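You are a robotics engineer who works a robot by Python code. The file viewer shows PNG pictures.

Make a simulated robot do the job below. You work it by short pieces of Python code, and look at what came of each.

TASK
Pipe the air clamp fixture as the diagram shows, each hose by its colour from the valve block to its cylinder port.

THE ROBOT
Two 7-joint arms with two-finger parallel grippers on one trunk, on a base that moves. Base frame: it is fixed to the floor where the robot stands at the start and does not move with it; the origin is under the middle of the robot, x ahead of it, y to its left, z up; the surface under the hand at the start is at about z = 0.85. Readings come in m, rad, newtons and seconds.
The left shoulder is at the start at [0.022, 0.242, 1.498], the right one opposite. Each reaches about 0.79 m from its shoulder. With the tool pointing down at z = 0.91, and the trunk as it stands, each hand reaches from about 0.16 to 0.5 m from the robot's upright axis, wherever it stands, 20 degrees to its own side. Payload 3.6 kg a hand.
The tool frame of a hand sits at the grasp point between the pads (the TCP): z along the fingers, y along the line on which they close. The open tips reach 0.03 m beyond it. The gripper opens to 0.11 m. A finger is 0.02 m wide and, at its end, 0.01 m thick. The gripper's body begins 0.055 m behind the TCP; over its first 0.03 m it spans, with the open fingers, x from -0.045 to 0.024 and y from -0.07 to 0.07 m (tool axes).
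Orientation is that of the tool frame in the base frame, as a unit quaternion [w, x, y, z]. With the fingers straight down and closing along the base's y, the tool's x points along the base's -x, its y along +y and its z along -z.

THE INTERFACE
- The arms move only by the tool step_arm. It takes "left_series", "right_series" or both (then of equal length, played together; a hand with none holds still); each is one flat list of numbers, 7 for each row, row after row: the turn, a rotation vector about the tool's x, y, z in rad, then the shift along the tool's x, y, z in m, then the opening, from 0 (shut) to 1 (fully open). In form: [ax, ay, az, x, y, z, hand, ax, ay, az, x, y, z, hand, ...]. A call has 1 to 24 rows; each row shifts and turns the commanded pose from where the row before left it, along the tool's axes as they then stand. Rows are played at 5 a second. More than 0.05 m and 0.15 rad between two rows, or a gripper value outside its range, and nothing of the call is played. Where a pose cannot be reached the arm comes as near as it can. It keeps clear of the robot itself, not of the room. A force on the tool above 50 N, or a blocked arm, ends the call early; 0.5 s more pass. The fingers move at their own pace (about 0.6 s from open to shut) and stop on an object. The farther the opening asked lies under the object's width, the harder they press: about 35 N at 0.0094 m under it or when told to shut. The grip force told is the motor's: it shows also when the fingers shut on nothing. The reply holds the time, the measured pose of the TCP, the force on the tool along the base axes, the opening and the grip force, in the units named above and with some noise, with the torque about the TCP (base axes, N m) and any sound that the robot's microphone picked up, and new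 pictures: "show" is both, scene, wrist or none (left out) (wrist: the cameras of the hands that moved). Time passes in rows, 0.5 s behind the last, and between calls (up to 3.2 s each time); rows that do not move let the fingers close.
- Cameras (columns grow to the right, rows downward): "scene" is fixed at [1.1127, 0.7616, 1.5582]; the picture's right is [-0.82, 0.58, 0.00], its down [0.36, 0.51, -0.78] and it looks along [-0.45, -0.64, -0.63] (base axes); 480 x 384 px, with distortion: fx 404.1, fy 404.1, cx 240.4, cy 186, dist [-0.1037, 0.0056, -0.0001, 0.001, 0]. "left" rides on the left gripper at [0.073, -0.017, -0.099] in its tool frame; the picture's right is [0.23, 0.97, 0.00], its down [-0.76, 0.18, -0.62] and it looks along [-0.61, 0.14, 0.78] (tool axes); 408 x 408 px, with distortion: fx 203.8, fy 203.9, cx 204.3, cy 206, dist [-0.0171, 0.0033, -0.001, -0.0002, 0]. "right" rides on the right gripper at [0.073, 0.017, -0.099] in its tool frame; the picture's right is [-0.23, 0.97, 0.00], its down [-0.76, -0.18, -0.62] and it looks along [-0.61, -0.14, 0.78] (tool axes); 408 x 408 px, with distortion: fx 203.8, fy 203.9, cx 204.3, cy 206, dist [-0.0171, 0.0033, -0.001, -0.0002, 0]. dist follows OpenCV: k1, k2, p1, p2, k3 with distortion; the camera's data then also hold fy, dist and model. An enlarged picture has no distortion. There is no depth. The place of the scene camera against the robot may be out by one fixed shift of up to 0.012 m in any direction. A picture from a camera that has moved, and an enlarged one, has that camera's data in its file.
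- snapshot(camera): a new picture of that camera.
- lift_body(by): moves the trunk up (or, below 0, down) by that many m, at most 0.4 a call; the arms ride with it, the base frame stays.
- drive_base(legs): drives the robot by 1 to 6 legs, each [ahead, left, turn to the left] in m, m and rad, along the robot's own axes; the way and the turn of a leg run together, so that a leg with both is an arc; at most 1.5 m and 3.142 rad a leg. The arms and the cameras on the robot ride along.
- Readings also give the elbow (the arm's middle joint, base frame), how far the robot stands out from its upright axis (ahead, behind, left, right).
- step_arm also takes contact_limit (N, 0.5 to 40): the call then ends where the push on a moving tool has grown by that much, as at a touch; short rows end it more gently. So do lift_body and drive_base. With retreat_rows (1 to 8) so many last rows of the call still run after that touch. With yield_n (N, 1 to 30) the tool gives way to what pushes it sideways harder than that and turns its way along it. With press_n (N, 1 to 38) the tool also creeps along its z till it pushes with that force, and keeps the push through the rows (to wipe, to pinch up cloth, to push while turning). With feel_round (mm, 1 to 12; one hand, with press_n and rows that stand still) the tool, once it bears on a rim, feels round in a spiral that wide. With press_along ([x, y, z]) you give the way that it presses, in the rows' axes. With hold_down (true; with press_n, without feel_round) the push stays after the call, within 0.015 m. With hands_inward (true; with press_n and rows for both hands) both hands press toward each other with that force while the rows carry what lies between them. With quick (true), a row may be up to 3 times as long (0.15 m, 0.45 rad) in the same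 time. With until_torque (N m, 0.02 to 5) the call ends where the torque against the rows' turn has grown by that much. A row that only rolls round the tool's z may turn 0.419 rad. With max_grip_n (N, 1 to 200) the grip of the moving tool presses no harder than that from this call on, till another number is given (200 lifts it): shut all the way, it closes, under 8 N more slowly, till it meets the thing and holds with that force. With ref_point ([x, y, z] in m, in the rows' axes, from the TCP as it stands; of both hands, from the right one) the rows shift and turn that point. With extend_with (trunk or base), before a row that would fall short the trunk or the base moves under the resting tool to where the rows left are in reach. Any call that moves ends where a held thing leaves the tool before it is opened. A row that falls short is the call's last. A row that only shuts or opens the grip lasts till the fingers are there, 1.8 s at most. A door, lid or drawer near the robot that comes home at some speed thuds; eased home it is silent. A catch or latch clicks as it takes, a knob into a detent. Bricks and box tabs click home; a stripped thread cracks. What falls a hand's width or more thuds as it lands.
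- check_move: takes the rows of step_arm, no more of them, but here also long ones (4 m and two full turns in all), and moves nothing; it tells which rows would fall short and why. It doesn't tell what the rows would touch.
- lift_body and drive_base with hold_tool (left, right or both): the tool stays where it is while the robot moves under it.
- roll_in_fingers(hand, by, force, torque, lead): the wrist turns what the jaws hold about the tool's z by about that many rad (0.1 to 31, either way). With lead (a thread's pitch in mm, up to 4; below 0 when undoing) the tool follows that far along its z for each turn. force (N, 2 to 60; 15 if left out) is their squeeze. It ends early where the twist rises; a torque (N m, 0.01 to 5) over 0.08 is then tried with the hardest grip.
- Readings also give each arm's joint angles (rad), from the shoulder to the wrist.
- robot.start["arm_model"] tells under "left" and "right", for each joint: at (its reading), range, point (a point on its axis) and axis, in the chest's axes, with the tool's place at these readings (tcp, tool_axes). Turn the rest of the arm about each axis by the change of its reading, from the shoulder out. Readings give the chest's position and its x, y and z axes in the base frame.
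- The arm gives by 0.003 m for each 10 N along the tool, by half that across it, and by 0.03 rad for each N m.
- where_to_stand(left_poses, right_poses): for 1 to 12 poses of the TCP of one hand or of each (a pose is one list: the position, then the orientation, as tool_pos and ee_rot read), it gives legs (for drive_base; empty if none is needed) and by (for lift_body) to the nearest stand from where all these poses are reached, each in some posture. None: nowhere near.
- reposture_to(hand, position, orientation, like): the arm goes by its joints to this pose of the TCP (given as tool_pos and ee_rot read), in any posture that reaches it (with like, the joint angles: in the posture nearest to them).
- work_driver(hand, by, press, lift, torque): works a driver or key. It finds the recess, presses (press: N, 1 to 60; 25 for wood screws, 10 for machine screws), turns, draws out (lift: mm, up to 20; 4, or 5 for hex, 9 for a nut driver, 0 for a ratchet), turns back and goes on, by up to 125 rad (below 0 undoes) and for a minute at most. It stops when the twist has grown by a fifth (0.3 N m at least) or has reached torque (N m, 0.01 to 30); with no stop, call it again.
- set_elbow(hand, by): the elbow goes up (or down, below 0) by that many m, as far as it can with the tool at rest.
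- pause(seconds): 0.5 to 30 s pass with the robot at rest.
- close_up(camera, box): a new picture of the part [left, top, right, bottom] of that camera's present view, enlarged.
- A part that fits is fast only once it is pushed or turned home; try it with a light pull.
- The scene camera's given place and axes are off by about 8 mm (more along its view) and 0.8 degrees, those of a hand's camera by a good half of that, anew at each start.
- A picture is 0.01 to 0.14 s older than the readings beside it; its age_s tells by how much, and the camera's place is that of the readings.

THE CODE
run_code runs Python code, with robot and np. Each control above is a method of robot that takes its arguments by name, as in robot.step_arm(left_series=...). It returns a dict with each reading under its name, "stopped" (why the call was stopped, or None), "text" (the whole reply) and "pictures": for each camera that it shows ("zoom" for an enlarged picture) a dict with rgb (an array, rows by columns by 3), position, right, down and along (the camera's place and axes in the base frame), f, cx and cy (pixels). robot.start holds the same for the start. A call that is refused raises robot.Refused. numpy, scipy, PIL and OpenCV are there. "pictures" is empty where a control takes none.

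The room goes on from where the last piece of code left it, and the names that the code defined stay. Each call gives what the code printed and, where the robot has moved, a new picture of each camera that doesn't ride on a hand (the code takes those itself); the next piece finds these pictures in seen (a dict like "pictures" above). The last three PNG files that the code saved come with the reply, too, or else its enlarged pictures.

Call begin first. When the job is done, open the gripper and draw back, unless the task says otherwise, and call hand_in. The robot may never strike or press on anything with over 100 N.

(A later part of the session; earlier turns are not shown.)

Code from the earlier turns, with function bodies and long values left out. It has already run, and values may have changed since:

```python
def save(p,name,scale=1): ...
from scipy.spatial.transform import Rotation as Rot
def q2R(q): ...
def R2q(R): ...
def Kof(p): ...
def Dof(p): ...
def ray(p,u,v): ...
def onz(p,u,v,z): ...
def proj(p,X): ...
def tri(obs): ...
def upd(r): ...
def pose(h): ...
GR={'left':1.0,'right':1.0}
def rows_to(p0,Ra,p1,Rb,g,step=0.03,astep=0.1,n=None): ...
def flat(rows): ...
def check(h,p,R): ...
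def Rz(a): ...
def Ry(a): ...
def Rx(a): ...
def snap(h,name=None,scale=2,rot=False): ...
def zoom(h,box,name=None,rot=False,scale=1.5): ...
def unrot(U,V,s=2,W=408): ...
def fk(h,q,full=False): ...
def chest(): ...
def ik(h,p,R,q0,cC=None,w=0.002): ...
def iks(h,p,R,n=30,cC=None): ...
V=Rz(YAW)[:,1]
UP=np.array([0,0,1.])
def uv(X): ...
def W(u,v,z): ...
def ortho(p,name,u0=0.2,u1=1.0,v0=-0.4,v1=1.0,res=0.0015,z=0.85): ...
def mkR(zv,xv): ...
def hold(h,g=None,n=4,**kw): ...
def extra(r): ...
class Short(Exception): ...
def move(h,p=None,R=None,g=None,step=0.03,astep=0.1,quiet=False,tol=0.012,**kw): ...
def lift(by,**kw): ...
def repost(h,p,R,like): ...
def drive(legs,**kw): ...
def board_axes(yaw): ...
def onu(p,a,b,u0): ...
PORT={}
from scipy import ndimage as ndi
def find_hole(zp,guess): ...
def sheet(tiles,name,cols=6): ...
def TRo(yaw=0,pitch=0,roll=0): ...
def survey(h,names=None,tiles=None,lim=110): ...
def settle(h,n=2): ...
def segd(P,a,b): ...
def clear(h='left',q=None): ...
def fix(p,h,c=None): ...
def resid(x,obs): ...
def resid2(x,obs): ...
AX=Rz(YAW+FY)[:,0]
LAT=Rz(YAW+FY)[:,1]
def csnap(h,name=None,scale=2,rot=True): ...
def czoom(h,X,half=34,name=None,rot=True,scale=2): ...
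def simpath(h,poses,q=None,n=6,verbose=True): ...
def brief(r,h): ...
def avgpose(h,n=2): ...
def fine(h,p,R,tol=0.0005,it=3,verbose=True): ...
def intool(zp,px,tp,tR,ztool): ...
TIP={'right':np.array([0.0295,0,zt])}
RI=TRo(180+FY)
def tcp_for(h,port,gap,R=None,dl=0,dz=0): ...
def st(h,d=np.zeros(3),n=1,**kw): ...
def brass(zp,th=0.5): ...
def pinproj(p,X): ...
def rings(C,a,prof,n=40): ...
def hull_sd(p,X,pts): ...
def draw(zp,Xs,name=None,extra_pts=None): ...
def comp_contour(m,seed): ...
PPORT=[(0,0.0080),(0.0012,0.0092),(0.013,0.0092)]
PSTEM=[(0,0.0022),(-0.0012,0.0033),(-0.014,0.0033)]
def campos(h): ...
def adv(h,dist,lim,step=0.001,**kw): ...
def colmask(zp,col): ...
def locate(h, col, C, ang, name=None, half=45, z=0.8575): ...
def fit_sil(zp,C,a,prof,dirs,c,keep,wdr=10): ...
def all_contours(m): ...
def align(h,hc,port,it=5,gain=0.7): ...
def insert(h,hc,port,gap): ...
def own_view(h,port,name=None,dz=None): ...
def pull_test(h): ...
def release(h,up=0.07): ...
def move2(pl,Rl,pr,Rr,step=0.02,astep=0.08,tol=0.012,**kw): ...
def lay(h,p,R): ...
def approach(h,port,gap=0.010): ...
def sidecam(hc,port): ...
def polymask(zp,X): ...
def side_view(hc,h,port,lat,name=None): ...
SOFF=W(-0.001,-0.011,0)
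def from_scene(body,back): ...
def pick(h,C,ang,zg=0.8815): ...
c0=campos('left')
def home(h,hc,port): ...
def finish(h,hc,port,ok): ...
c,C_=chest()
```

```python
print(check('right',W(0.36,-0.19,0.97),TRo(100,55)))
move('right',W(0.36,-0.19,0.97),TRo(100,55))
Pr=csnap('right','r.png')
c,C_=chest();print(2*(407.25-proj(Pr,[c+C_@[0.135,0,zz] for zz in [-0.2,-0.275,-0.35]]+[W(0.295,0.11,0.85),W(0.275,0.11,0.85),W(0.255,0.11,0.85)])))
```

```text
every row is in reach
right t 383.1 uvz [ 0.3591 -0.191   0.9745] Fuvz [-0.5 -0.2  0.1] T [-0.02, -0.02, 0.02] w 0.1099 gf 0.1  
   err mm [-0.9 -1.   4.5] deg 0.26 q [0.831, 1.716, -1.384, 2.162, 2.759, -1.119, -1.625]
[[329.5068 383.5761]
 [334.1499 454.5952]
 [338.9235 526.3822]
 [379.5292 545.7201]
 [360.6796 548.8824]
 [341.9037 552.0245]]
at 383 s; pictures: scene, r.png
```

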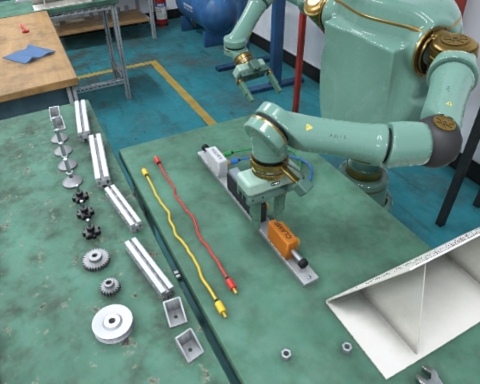

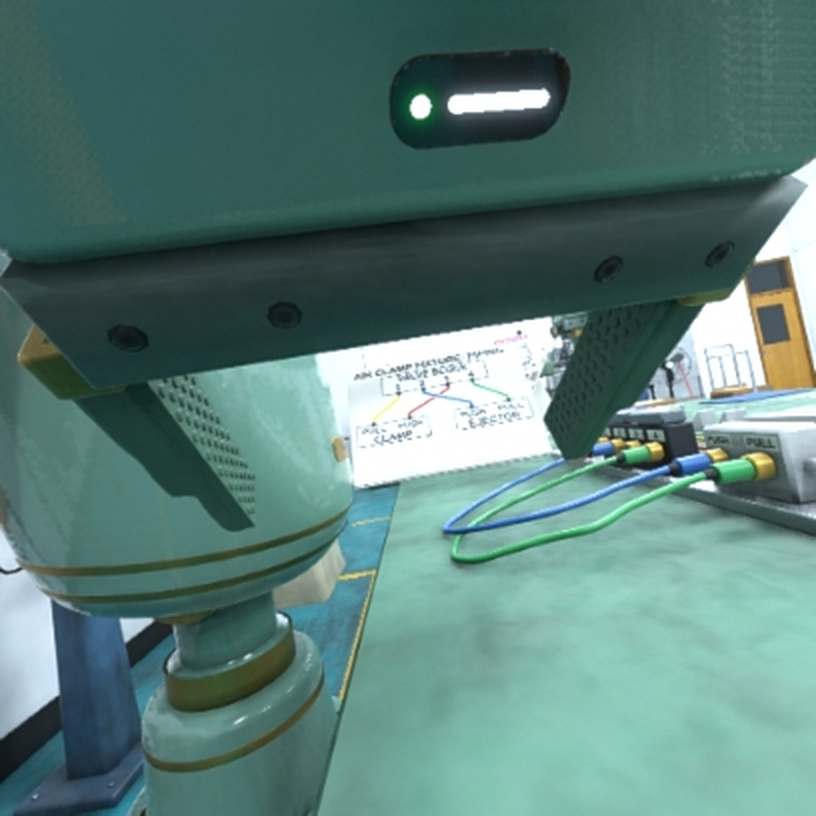

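```python
move('right',W(0.37,-0.2,1.0),TRo(100,55),quiet=True)
lift(-0.04)
Pr=csnap('right','r.png');Zr=czoom('right',W(0.28,0.11,0.86),50,'z.png')
c,C_=chest();print(uv(c),2*(407.25-proj(Zr,[W(0.295,0.11,0.85),W(0.275,0.11,0.85),W(0.255,0.11,0.85)])))
simpath('left',[(W(0.768,0.407,0.8815),TRo(-90))]);simpath('right',[(W(0.6,-0.15,1.0),TRo(90)),(W(0.768,-0.11,0.8815),TRo(90))])
for t in [8,12]:
    Rt=Rot.from_rotvec(-np.radians(t)*V).as_matrix()
    print(t,uv((Rt@TRo(-90))[:,2]))
    simpath('left',[(W(0.813-0.025*np.sin(np.radians(t)),0.455,0.884),Rt@TRo(-90))]);simpath('right',[(W(0.6,-0.15,1.0),TRo(90)),(W(0.815-0.025*np.sin(np.radians(t)),-0.07,0.884),Rt@TRo(90))])
```

```text
lift None [0.1834, 0.0862, 1.2014] [0.9816, -0.1352, -0.135] L [0.6812 0.399  0.9805] R [ 0.3707 -0.2001  0.9584] []
[0.1696 0.1109 1.2014] [[470.2867 425.8328]
 [395.5685 439.5326]
 [321.0918 453.1881]]
   [ 1.42  0.32 -1.25  0.5   1.77 -1.72 -0.89] err 0.0 margin 0.46 elbow [0.48 0.42 1.12] clear 0.155
   [ 1.44  0.9  -1.25  1.84  2.17 -2.13  0.07] err 0.0 margin 0.68 elbow [ 0.4  -0.36  1.15] clear 0.711
   [ 1.39  0.22 -1.21  0.56  1.71 -1.76 -0.71] err 0.0001 margin 0.53 elbow [ 0.49 -0.17  1.11] clear 0.675
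8 [ 0.1392 -0.     -0.9903]
   [ 1.46  0.25 -1.22  0.2   1.68 -1.46 -1.22] err 0.0119 margin 0.16 elbow [0.49 0.4  1.13] clear 0.154
   [ 1.44  0.9  -1.25  1.84  2.17 -2.13  0.07] err 0.0 margin 0.68 elbow [ 0.4  -0.36  1.15] clear 0.711
   [ 1.46 -0.01 -1.24  0.2   1.59 -1.48 -0.94] err 0.0077 margin 0.16 elbow [ 0.49 -0.1   1.13] clear 0.647
12 [ 0.2079  0.     -0.9781]
   [ 1.44  0.28 -1.2   0.26  1.64 -1.41 -1.22] err 0.0003 margin 0.23 elbow [0.49 0.41 1.13] clear 0.152
   [ 1.44  0.9  -1.25  1.84  2.17 -2.13  0.07] err 0.0 margin 0.68 elbow [ 0.4  -0.36  1.15] clear 0.711
   [ 1.41  0.1  -1.22  0.45  1.51 -1.48 -0.8 ] err 0.0001 margin 0.42 elbow [ 0.49 -0.14  1.12] clear 0.647
at 385 s; pictures: scene, r.png, z.png
```

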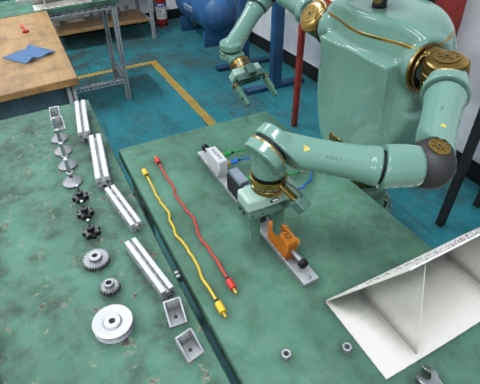

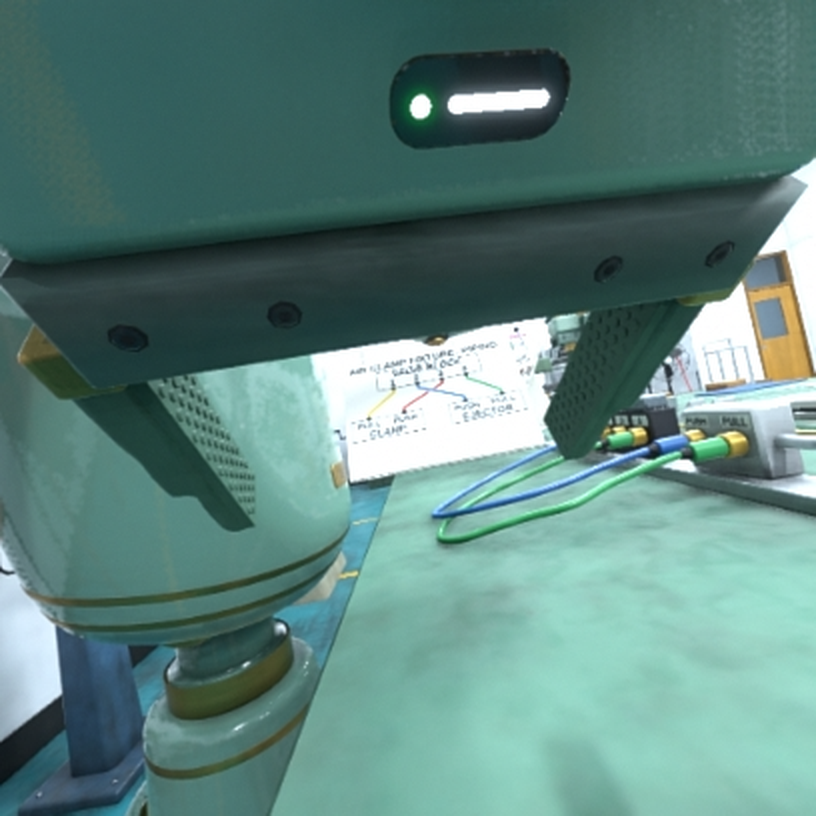

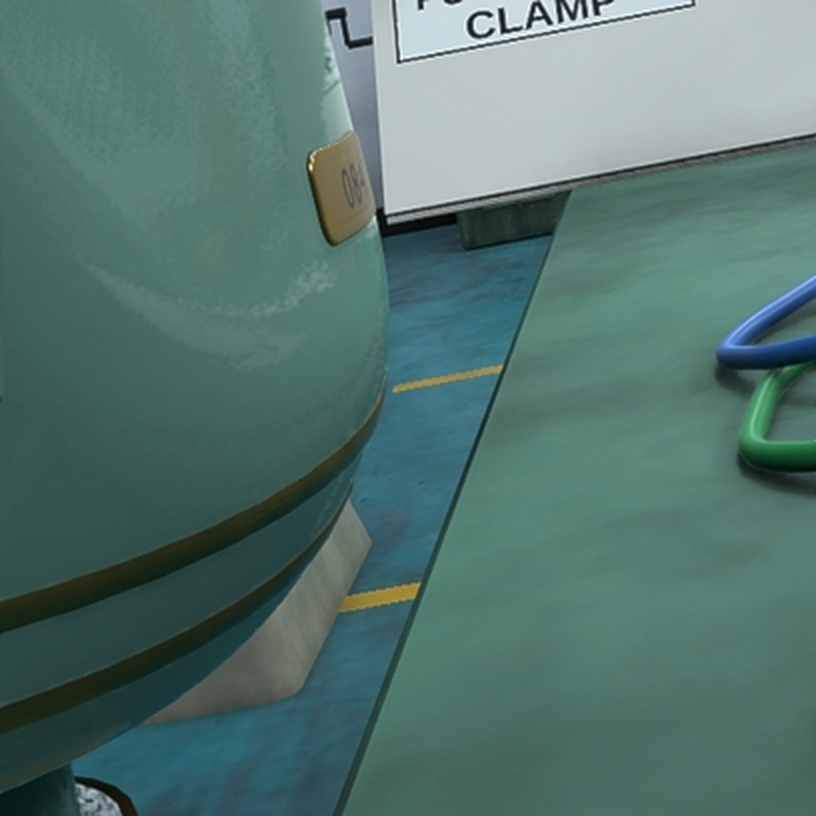

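```python
move('right',W(0.55,-0.17,1.0),TRo(90,10),g=0.36,quiet=True)
move2(W(0.765,0.407,0.975),TRo(-90),W(0.765,-0.11,0.975),TRo(90))
move2(W(0.765,0.407,0.93),TRo(-90),W(0.765,-0.11,0.93),TRo(90));settle('left')
Cl,al=locate('left','red',W(0.768,0.407,0.8575),90,'a.png',half=55)
Cr,ar=locate('right','red',W(0.768,-0.11,0.8575),-90,'b.png',half=55)
```

```text
left t 390.2 uvz [0.7659 0.4077 0.9768] Fuvz [-0.1 -1.   0.1] T [0.0, 0.03, 0.0] w 0.0393 gf 0.0  
right t 390.2 uvz [ 0.7633 -0.11    0.9722] Fuvz [-1.   0.5 -0.1] T [-0.04, 0.01, -0.02] w 0.0398 gf 0.2  
   clear [0.224 0.224 0.24 ]
left t 391.3 uvz [0.7664 0.4056 0.9291] Fuvz [0.5 0.3 0.3] T [-0.02, 0.01, -0.01] w 0.0393 gf 0.1  
right t 391.3 uvz [ 0.7664 -0.1087  0.9329] Fuvz [-0.6 -0.2  0.5] T [-0.01, -0.04, -0.04] w 0.0398 gf 0.0  
   clear [0.22  0.22  0.223]
plug centre [0.7688 0.407  0.8575] ang 89.9 res 0.79
plug centre [ 0.7689 -0.1097  0.8575] ang -90.2 res 0.32
at 392 s; pictures: scene, a.png, b.png
```

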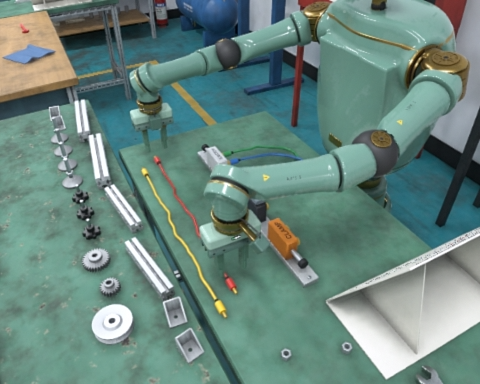

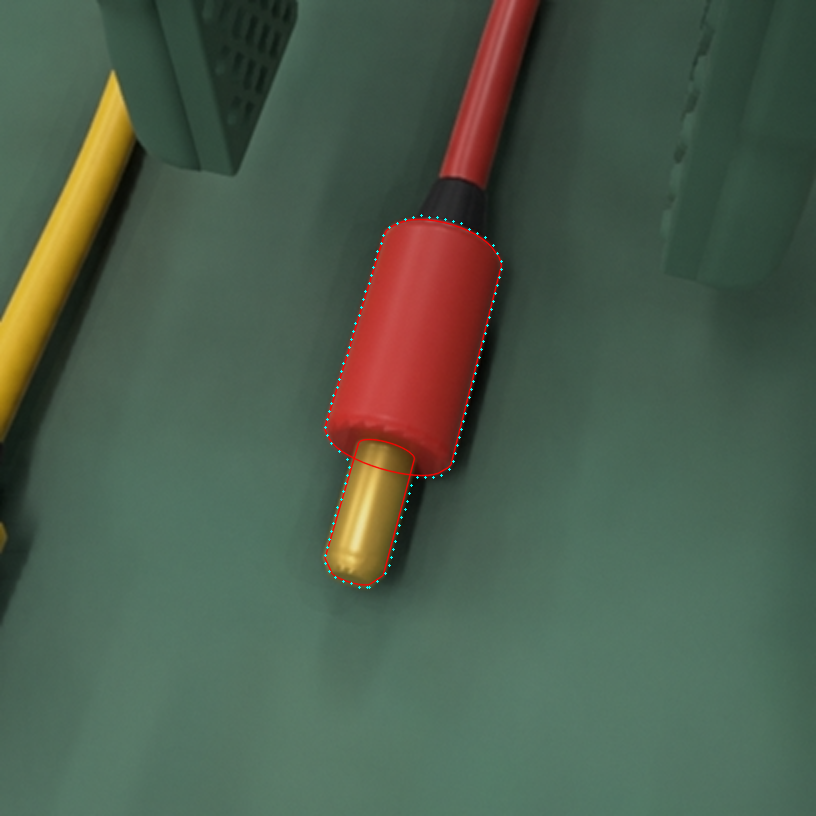

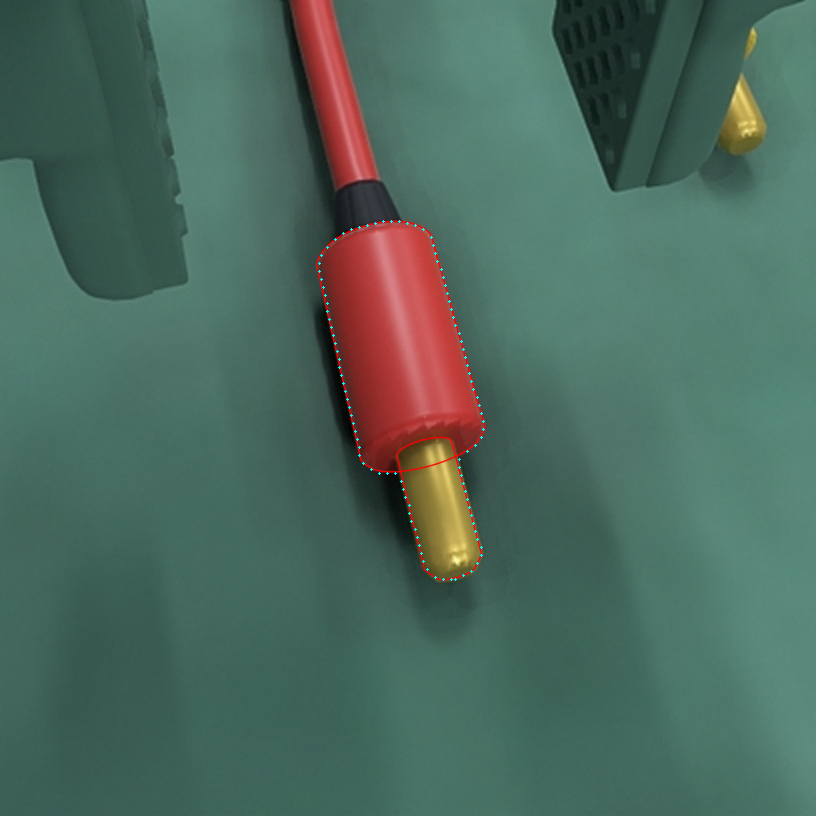

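```python
gl,Rl_=pick('left',Cl,al);gr,Rr_=pick('right',Cr,ar)
move2(W(0.70,0.39,0.96),TRo(-90),W(0.70,-0.09,0.96),TRo(90))
lift(0.12)
move2(W(0.46,0.42,1.08),TRo(-90),W(0.49,-0.02,1.08),TRo(110))
move2(W(0.45,0.44,0.94),TRo(-120),W(0.50,0.13,0.95),TRo(160))
```

```text
left t 394.1 uvz [0.768  0.4044 0.8803] Fuvz [ 0.5 -0.6 -0.3] T [-0.03, 0.0, 0.02] w 0.0324 gf 0.1  
   err mm [-0.8 -0.1 -1.2] deg 0.27 q [1.408, 0.328, -1.22, 0.545, 1.749, -1.751, -0.843]
left t 395.4 uvz [0.7679 0.4047 0.8802] Fuvz [ 0.6 -1.6  1.6] T [-0.04, 0.01, 0.01] w 0.0134 gf 35.1  
right t 397.6 uvz [ 0.7673 -0.1065  0.8818] Fuvz [ 0.7  0.5 -0.6] T [0.0, 0.0, 0.0] w 0.0329 gf 0.0  
   err mm [-1.7  0.8  0.3] deg 0.12 q [1.354, 0.222, -1.058, 0.616, 1.606, -1.84, -0.668]
right t 399.3 uvz [ 0.7676 -0.106   0.8816] Fuvz [-0.3 -0.2  0.5] T [-0.02, -0.01, -0.01] w 0.0133 gf 35.3  
left t 401.1 uvz [0.701  0.3904 0.9598] Fuvz [-0.   0.3 -0.3] T [0.02, -0.02, -0.03] w 0.0134 gf 35.2  
right t 401.1 uvz [ 0.7007 -0.0934  0.9577] Fuvz [ 0.   0.  -0.1] T [-0.04, -0.01, -0.02] w 0.0133 gf 35.2  
   clear [0.159 0.159 0.21 ]
lift None [0.1553, 0.0911, 1.3191] [0.9891, -0.1362, -0.0566] L [0.7007 0.39   1.0786] R [ 0.7019 -0.0908  1.0771] []
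left t 406.4 uvz [0.4592 0.4217 1.0797] Fuvz [-0.2  1.4 -0.9] T [0.03, 0.01, -0.04] w 0.0134 gf 35.3  
right t 406.4 uvz [ 0.4868 -0.0191  1.0818] Fuvz [ 0.1 -0.5 -0.5] T [-0.05, -0.03, -0.02] w 0.0133 gf 35.3  
   clear [0.168 0.168 0.222]
left t 409.2 uvz [0.4498 0.4381 0.9413] Fuvz [-0.5  0.  -0.8] T [0.0, -0.01, -0.01] w 0.0133 gf 35.0  
right t 409.2 uvz [0.5024 0.1284 0.9518] Fuvz [-0.3 -0.3 -0.3] T [-0.02, 0.01, 0.01] w 0.0133 gf 35.3  
   clear [0.126 0.126 0.137]
at 409 s; pictures: scene
```

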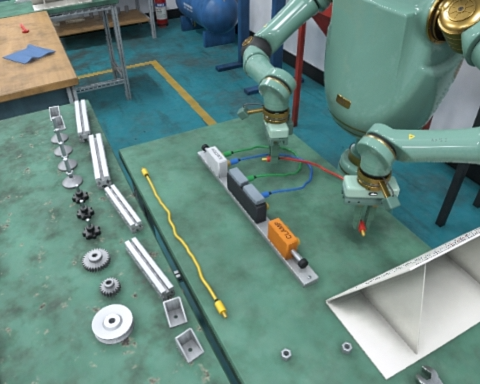

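```python
lay('left',W(0.45,0.44,0),TRo(-120))
def approach(h,port,gap=0.012):
    move(h,tcp_for(h,port,gap+0.004,dz=0.035),RI,step=0.015,astep=0.06,quiet=True)
    move(h,tcp_for(h,port,gap,dz=0.001),RI,step=0.005,contact_limit=4)
approach('right','V3')
sidecam('left','V3')
d,d2=align('right','left','V3')
```

```text
left t 411.5 uvz [0.4501 0.4394 0.879 ] Fuvz [-0.1 -0.4  0.4] T [-0.01, 0.03, -0.01] w 0.0133 gf 34.5  
   err mm [ 0.1 -0.6 -1.3] deg 0.15 q [0.721, 1.122, -1.321, 1.929, 1.388, -1.395, -0.829]
left t 412.8 uvz [0.4497 0.4397 0.879 ] Fuvz [ 0.8 -0.6  1.2] T [-0.03, -0.03, -0.01] w 0.0333 gf 0.1  
right t 418.0 uvz [0.5524 0.1757 0.9189] Fuvz [0.  0.5 0. ] T [0.0, -0.01, -0.01] w 0.0133 gf 34.9  
   err mm [-0.5 -0.4  0.9] deg 0.14 q [0.969, -0.086, -1.297, 1.126, 1.443, -1.876, -1.431]
[0.109 0.109 0.207]
own view: gap 10.2 lat -1.36 dz(kin) 2.06 dr 0.0 -0.05 res 0.26 0.26 port shift [-0.6  1.9  0. ]
side view: gap 8.4 dz 1.77 (area 1.5) dr -0.06 res 0.74 0.24 n 59 port shift [-1.6 -0.   0. ]
own view: gap 10.3 lat -1.32 dz(kin) 2.06 dr 0.01 -0.05 res 0.27 0.25 port shift [-0.6  1.9  0. ]
own view: gap 11.2 lat -0.18 dz(kin) -1.54 dr -0.0 -0.04 res 0.24 0.27 port shift [-0.8  1.6  0. ]
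side view: gap 9.9 dz -0.08 (area -0.0) dr -0.06 res 0.7 0.3 n 81 port shift [-1.7 -0.  -0. ]
at 423 s; pictures: scene, a.png, b.png
```

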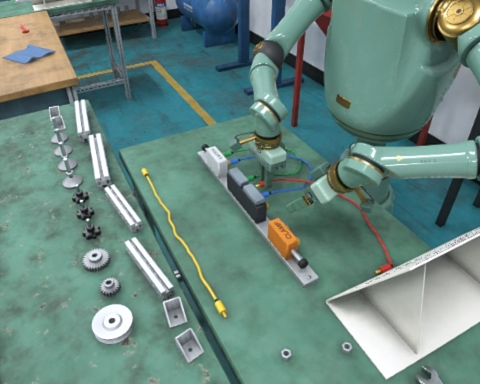

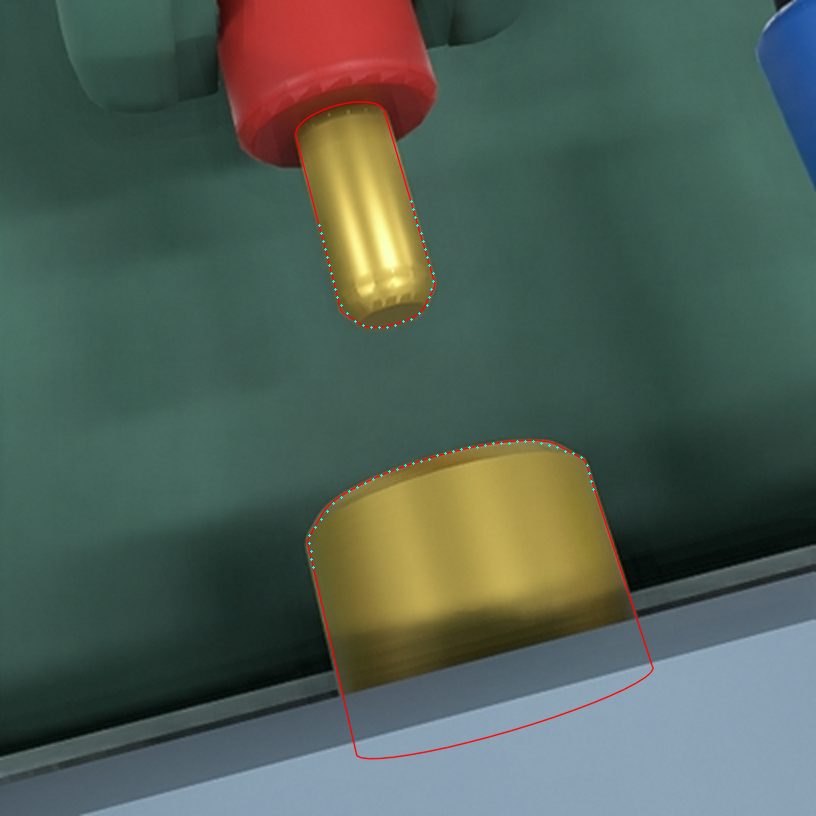

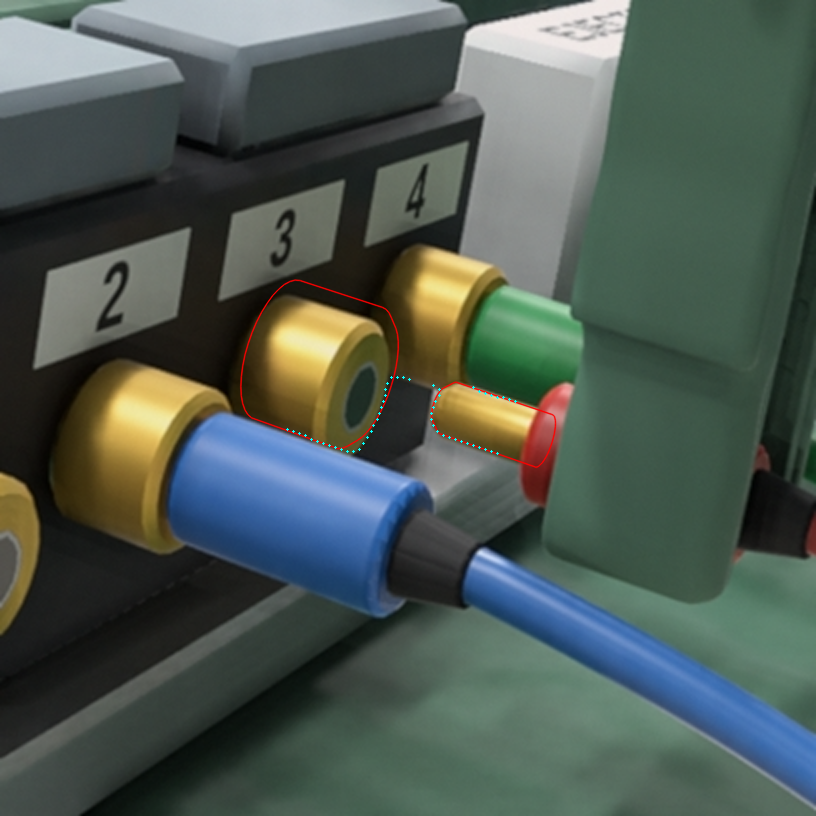

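```python
def find_hole2(zp,P):
    im=ndi.gaussian_filter(zp['rgb'].astype(float),(0.8,0.8,0))
    br=((im[...,0]+im[...,1])/2-im[...,2])/(im.sum(2)/3+10)
    g=pinproj(zp,P);best=None
    ex=polymask(zp,rings(P,AX,[(0,0.0042)])).sum()
    for th in [0.3,0.4,0.5]:
        lab,n=ndi.label(ndi.binary_opening(br<th,iterations=2))
        for i in range(1,n+1):
            mm=lab==i;a=mm.sum()
            if not 0.55*ex<a<1.7*ex: continue
            c=np.array(ndi.center_of_mass(mm))[::-1];dd=np.linalg.norm(c-g)
            if dd<25 and (best is None or dd<best[0]): best=(dd,c)
        if best is not None: return best[1]
    return None
def side_view(hc,h,port,lat,name=None):
    tp,tR=pose(h);tip=tp+tR@TIP[h];P=PORT[port];a=tR[:,0]
    zp=czoom(hc,(tip+P)/2,34);m=brass(zp);c=all_contours(m)
    hc_=find_hole2(zp,P)
    if hc_ is not None:
        o,dd=ray(zp,*hc_);P1=o+dd*((P-o)@LAT)/(dd@LAT);c0=hc_[None];how='hole'
    else:
        cp=c[np.abs(hull_sd(zp,rings(P,AX,PPORT),c)[0])<14]
        P1,dr0,e0,c0=fit_sil(zp,P,AX,PPORT,[AX,UP],cp,(-0.03,0.009));how='outline'
    t0=tip+LAT*(lat-(tip-P1)@LAT)
    others=[Q+P1-P for Q in PORT.values() if abs((Q-P)@LAT)<0.13 and (Q-zp['position'])@zp['along']>0.05]
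    ex=np.zeros_like(m)
    for Q in others: ex|=polymask(zp,rings(Q,AX,[(s-0.0003,r+0.0005) for s,r in PPORT]))
    sc=np.where(m,np.where(ex,0.15,1.0),-1.0);best=None
    for ds in np.arange(-5,5.1,1):
        for dz in np.arange(-7,7.1,0.5):
            t=t0+ds*1e-3*AX+dz*1e-3*UP;mm=polymask(zp,rings(t,a,[(0,0.0023),(-0.0012,0.0034),(-0.011,0.0034)],16))
            v=sc[mm].mean()+0.006*ds
            if best is None or v>best[0]: best=(v,t)
    t0=best[1]
    cs=c[np.abs(hull_sd(zp,rings(t0,a,PSTEM),c)[0])<7]
    for Q in others: cs=cs[hull_sd(zp,rings(Q,AX,PPORT),cs)[0]>4]
    T1,dr,e,c1=fit_sil(zp,t0,a,[(s,r+0.0001) for s,r in PSTEM],[AX,UP],cs,(-0.010,0.01),wdr=1000)
    d=T1-P1
    print('side view: gap %.1f dz %.2f'%(-d@AX*1e3,d[2]*1e3),'(area %.1f)'%((t0-P1)[2]*1e3),how,'res',round(e,2),'n',len(c1),'port shift',np.round(uv(P1-P)*1e3,1))
    if name: draw(zp,[rings(T1,a,PSTEM),rings(P1,AX,PPORT),rings(P1,AX,[(0,0.004)])],name,np.r_[c0,c1][::3])
    return d
st('right',0.004*AX,2);st('right')
d,d2=align('right','left','V3')
```

```text
own view: gap 7.0 lat 0.11 dz(kin) 0.76 dr 0.03 -0.04 res 0.28 0.29 port shift [-0.9  2.2  0. ]
side view: gap 5.7 dz 3.74 (area 3.7) hole res 0.3 n 44 port shift [-0.8 -0.  -2.4]
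own view: gap 6.1 lat -0.34 dz(kin) 0.76 dr -0.05 -0.04 res 0.26 0.29 port shift [-0.9  2.2  0. ]
own view: gap 5.9 lat -0.11 dz(kin) -0.64 dr -0.04 -0.01 res 0.25 0.32 port shift [-0.4  1.8  0. ]
side view: gap 5.3 dz 0.94 (area 0.8) hole res 0.35 n 58 port shift [-1.  -0.  -2.4]
own view: gap 6.2 lat 0.48 dz(kin) -4.04 dr -0.05 -0.04 res 0.25 0.26 port shift [-1.4  2.9  0. ]
side view: gap 5.9 dz -0.69 (area -0.6) hole res 0.38 n 91 port shift [-0.9 -0.  -2.5]
own view: gap 6.2 lat 0.33 dz(kin) -1.54 dr -0.01 0.02 res 0.28 0.32 port shift [-1.1  1.5  0. ]
side view: gap 5.5 dz 0.26 (area 0.4) hole res 0.32 n 67 port shift [-1.  -0.  -2.5]
at 427 s; pictures: scene, a.png, b.png
```

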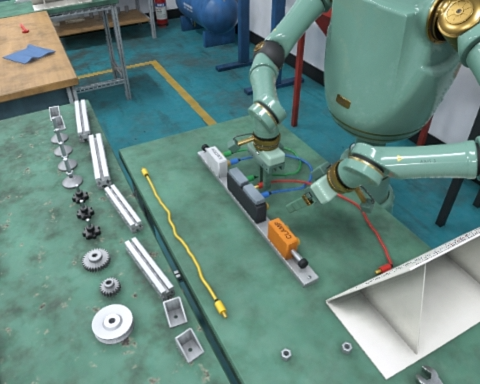

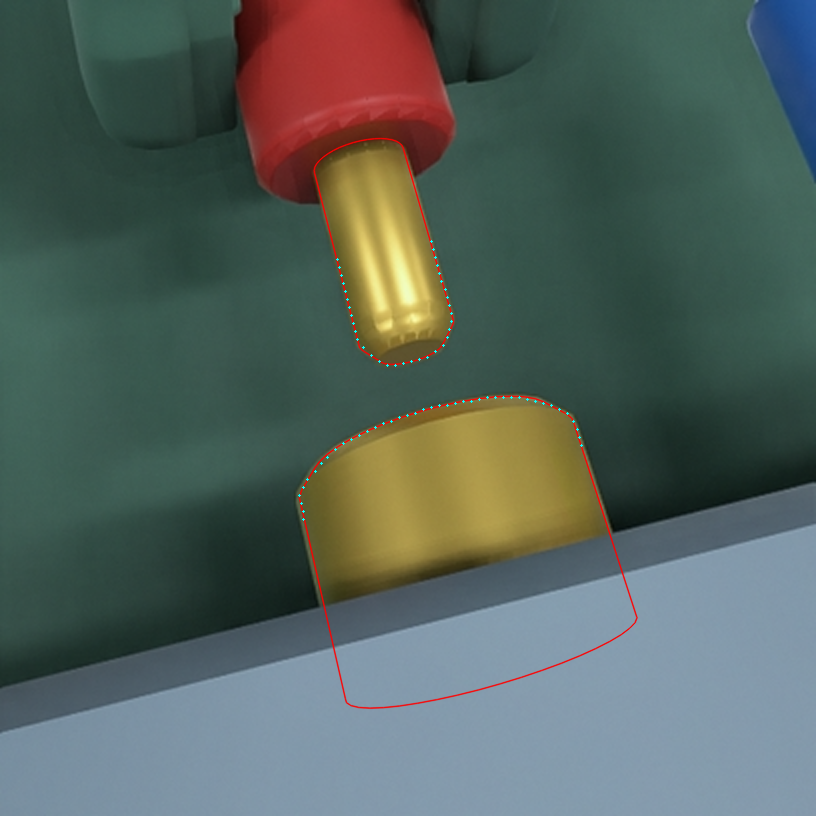

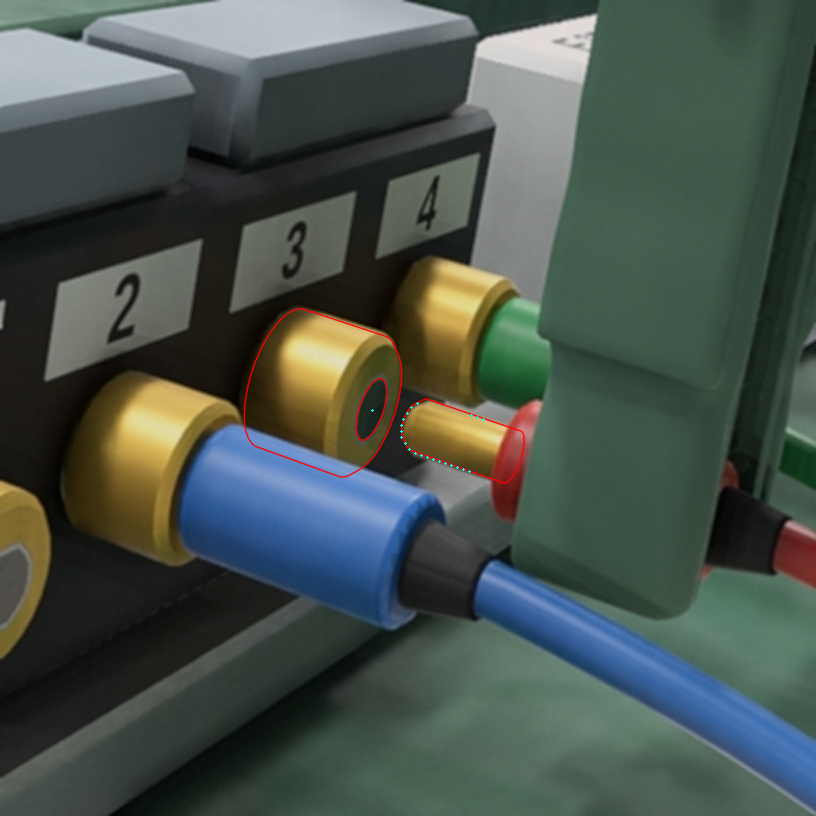

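```python
def insert(h,hc,port,gap):
    c0=campos(h)
    r=adv(h,gap+0.005,7);mv=(campos(h)-c0)@AX;print('  moved %.1f of gap %.1f'%(mv*1e3,gap*1e3))
    if r['stopped']:
        for i in range(4):
            r=st(h,0.001*AX,1,contact_limit=10);r=st(h,np.zeros(3),2);F=uv(r[h+'_contact_force']);mv=(campos(h)-c0)@AX
            print('   retry depth %.1f'%((mv-gap)*1e3),np.round(F,1))
            if F[0]<-7.5:
                czoom(hc,PORT[port]-0.005*AX,34,'b.png');czoom(h,PORT[port]-0.005*AX,45,'a.png');return False
    return home(h,hc,port)
finish('right','left','V3',insert('right','left','V3',0.006))
```

```text
right t 429.3 uvz [0.5648 0.1774 0.9137] Fuvz [-1.6 -1.4  1.4] T [-0.03, 0.01, -0.04] w 0.0133 gf 35.4  
  moved 10.6 of gap 6.0
   on 0.4 [-5.3 -1.8 -0.2] []
   on 2.6 [-4.2 -0.1 -1. ] []
   on 2.9 [-6.4 -0.9 -0.4] []
   on 5.1 [-8.5 -2.  -0.4] []
   on 4.7 [-12.6  -3.4   2.4] []
   on 8.4 [-11.3  -3.2   2.2] ['heard: snap']
   on 9.1 [-13.4  -4.1   2.1] []
   on 9.2 [-16.9  -4.3   1.5] []
snapped True
   held pull [ 6.8  1.1 -2.1] after 7 steps; hand moved -1.2
   relaxed [-1.6 -0.8 -2.2]
right t 442.6 uvz [0.577  0.1778 0.915 ] Fuvz [-0.4 -0.2 -0.3] T [0.01, 0.01, -0.01] w 0.0224 gf 0.1
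at 445 s; pictures: scene, a.png, b.png
```

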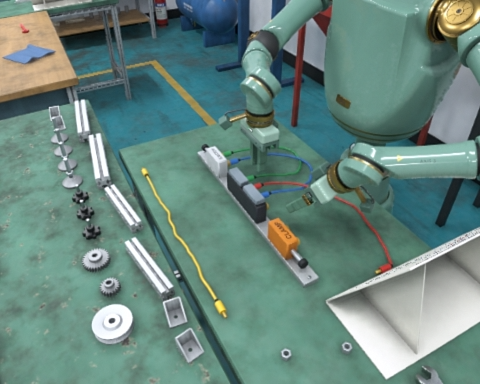

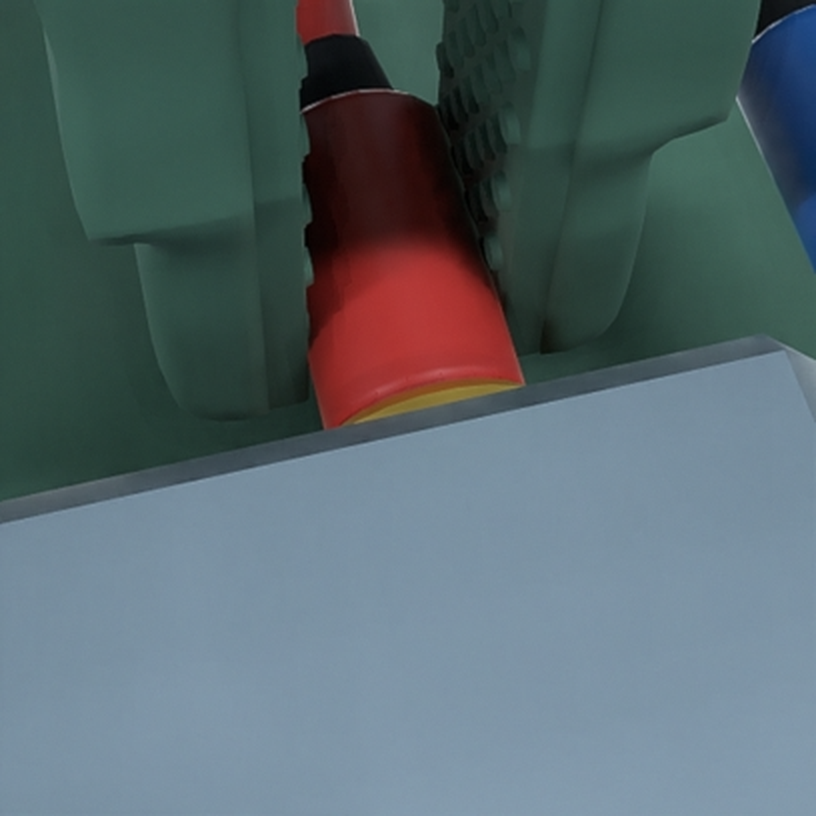

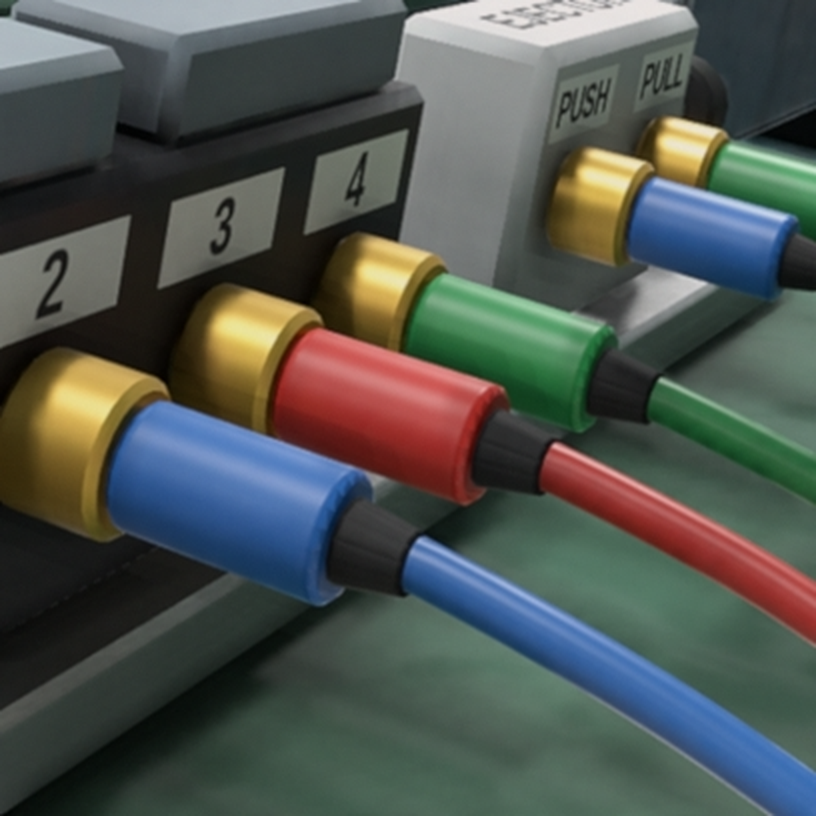

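```python
move('right',W(0.56,0.02,1.03),TRo(110,15),quiet=True)
move('left',W(0.50,0.42,0.99),TRo(-150,0),g=0.36,quiet=True);print(clear())
Sn=snap('scene');Zs=zoom('scene',[345,230,425,294],'z.png')
print(uv(onz(Sn,384,268,0.8575)+SOFF))
move('left',W(0.44,0.47,0.97),TRo(-170,0),quiet=True);print(clear())
Pl=csnap('left','l.png')
```

```text
[0.135 0.135 0.179]
[0.4439 0.5297 0.8575]
[0.147 0.144 0.126]
at 453 s; pictures: scene, z.png, l.png
```

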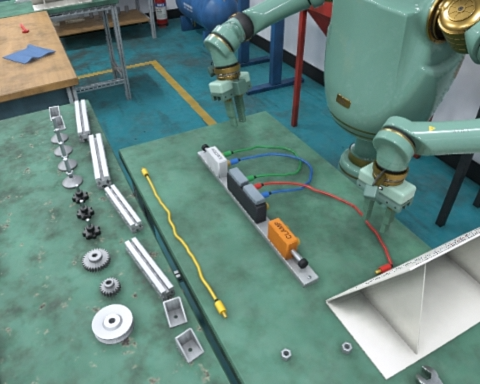

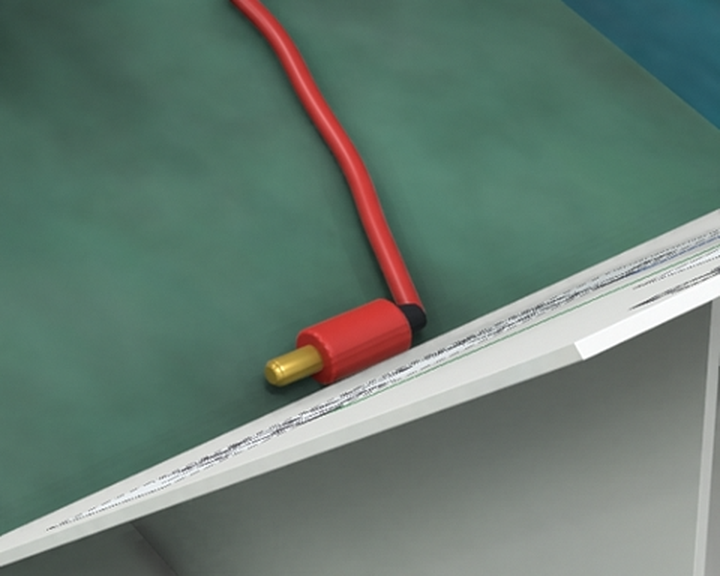

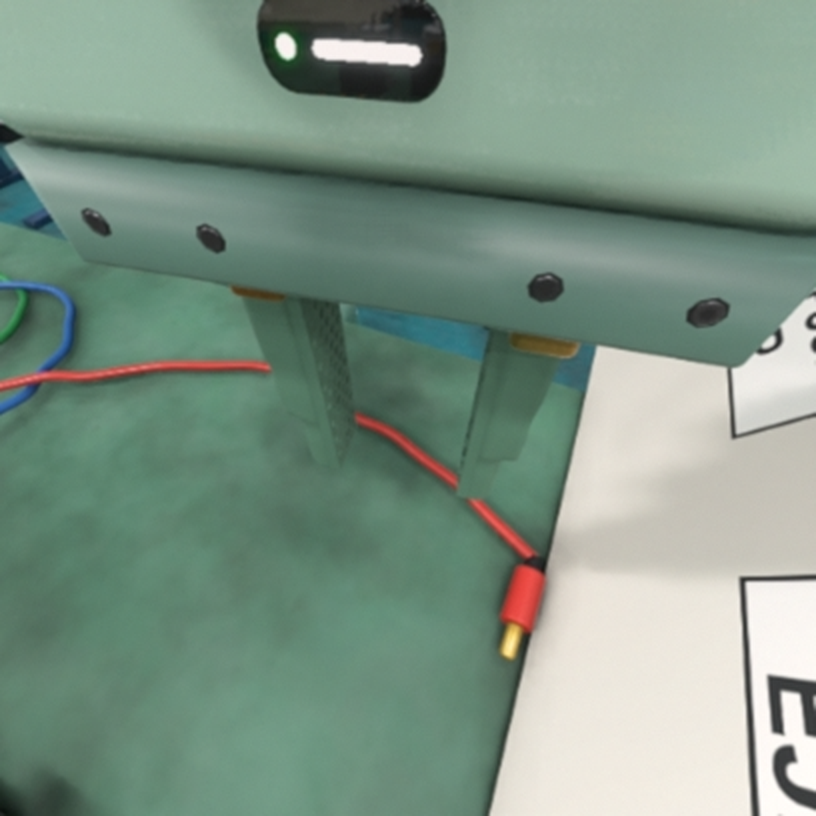

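```python
move('left',W(0.52,0.44,1.03),TRo(-150,0),quiet=True)
for a,b in [(180,366),(268,368),(360,417),(400,438),(455,483),(530,555),(523,597),(508,655)]: print(uv(onz(Pl,*unrot(a,b),0.853)))
simpath('right',[(W(0.45,0.15,0.98),TRo(90)),(W(0.36,0.30,0.885),TRo(85)),(W(0.38,0.21,0.89),TRo(85))])
ortho(Pl,'o.png',u0=0.26,u1=0.60,v0=0.15,v1=0.6,res=0.0006,z=0.853);
```

```text
[0.3871 0.2732 0.853 ]
[0.363  0.3317 0.853 ]
[0.3741 0.4112 0.853 ]
[0.3781 0.4414 0.853 ]
[0.3931 0.4832 0.853 ]
[0.4159 0.5328 0.853 ]
[0.4374 0.5344 0.853 ]
[0.4642 0.5342 0.853 ]
   [ 1.08  0.12 -1.49  1.75  1.72 -2.05  0.71] err 0.0 margin 0.52 elbow [ 0.43 -0.14  1.16] clear 0.416
   [ 0.75 -0.37 -1.57  1.18  1.29 -1.88  0.68] err 0.0019 margin 0.03 elbow [0.34 0.01 1.1 ] clear 0.249
   [ 0.78 -0.07 -1.55  1.55  1.38 -1.98  0.76] err 0.0 margin 0.33 elbow [ 0.37 -0.08  1.09] clear 0.263
at 454 s; pictures: scene, o.png
```

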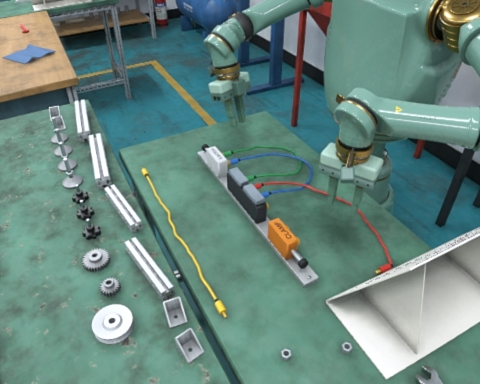

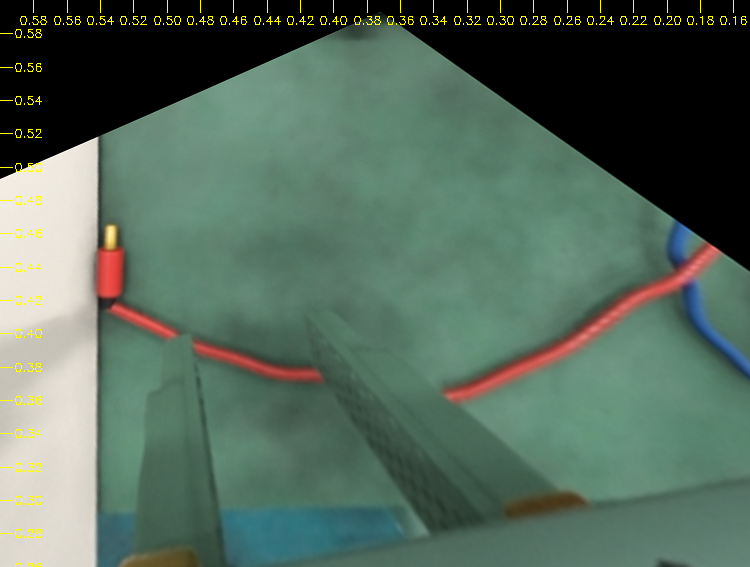

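```python
move('left',W(0.52,0.47,1.05),TRo(-150,0),quiet=True);print(clear())
move('right',W(0.45,0.17,0.99),TRo(116),g=0.3,quiet=True)
print(check('right',W(0.392,0.262,0.93),TRo(116)))
move('right',W(0.392,0.262,0.93),TRo(116));settle('right')
Pr=csnap('right','r.png')
ortho(Pr,'o.png',u0=0.32,u1=0.50,v0=0.14,v1=0.36,res=0.0003,z=0.853);
```

```text
[0.156 0.156 0.166]
every row is in reach
right t 458.1 uvz [0.3917 0.2651 0.93  ] Fuvz [-0.6 -0.1  0.1] T [-0.02, 0.0, 0.0] w 0.0337 gf 0.0  
   err mm [-0.3  3.1  0. ] deg 0.21 q [0.935, -0.248, -1.587, 1.393, 1.525, -1.958, 0.255]
at 459 s; pictures: scene, r.png, o.png
```

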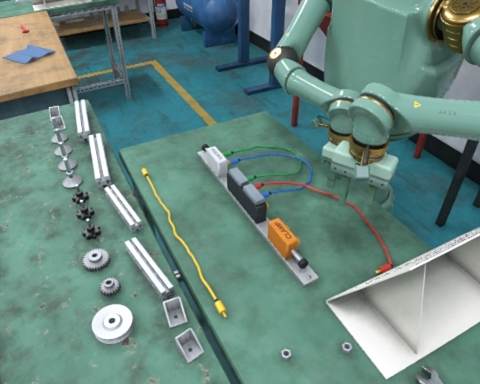

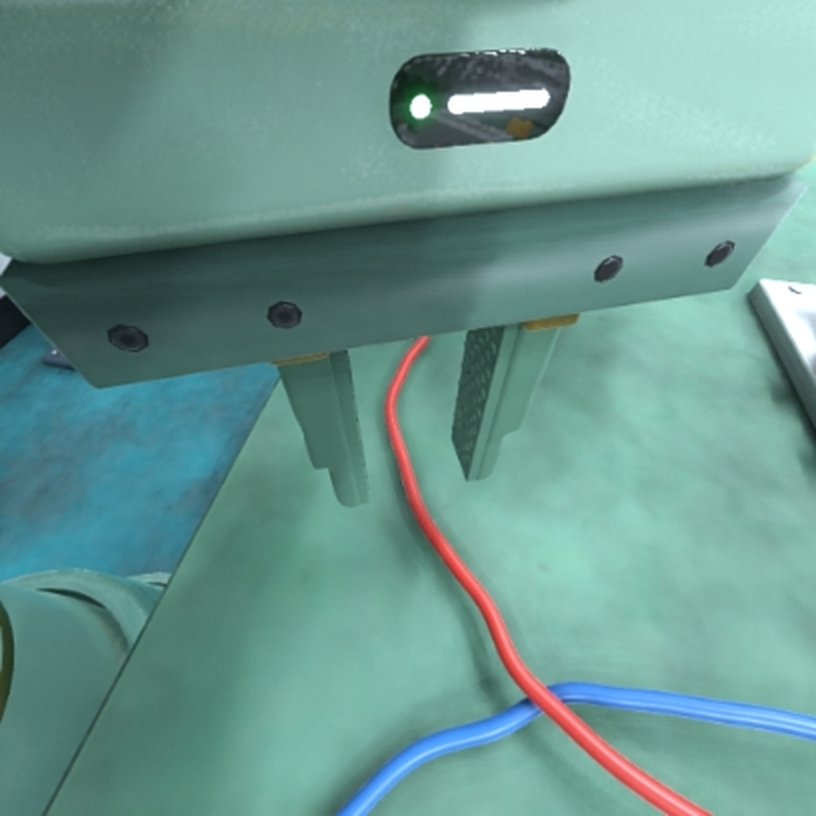

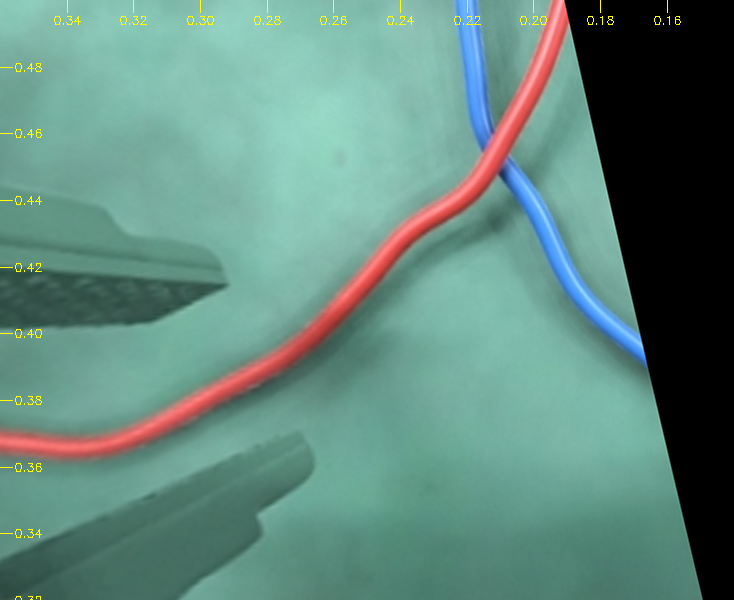

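```python
move('right',W(0.399,0.263,0.884),TRo(122),step=0.008,contact_limit=4)
hold('right',0.08,n=4);hold('right',0.025,n=4)
move('right',W(0.40,0.255,0.91),TRo(122),step=0.008,quiet=True)
move('right',W(0.41,0.175,0.915),TRo(115),step=0.008)
Pr=csnap('right','r.png')
Sn=snap('scene');Zs=zoom('scene',[310,190,410,270],'z.png')
```

```text
right t 460.8 uvz [0.3978 0.2621 0.8824] Fuvz [ 0.8 -1.   0. ] T [0.02, 0.01, 0.0] w 0.0337 gf 0.1  
   err mm [-1.2 -0.9 -1.6] deg 0.35 q [0.869, -0.253, -1.614, 1.255, 1.398, -1.81, -0.012]
right t 461.9 uvz [0.3978 0.2616 0.8825] Fuvz [ 0.6 -0.8 -0.1] T [-0.05, -0.02, 0.03] w 0.009 gf 0.0  
right t 463.6 uvz [0.3983 0.262  0.8827] Fuvz [-0.9  0.5  0.1] T [-0.02, 0.02, -0.02] w 0.0053 gf 9.3  
right t 467.5 uvz [0.4103 0.1747 0.915 ] Fuvz [-0.6 -1.   0.3] T [-0.02, 0.01, 0.03] w 0.0053 gf 9.5  
   err mm [ 0.3 -0.3  0. ] deg 0.28 q [0.929, 0.047, -1.574, 1.67, 1.51, -1.955, 0.251]
at 468 s; pictures: scene, r.png, z.png
```

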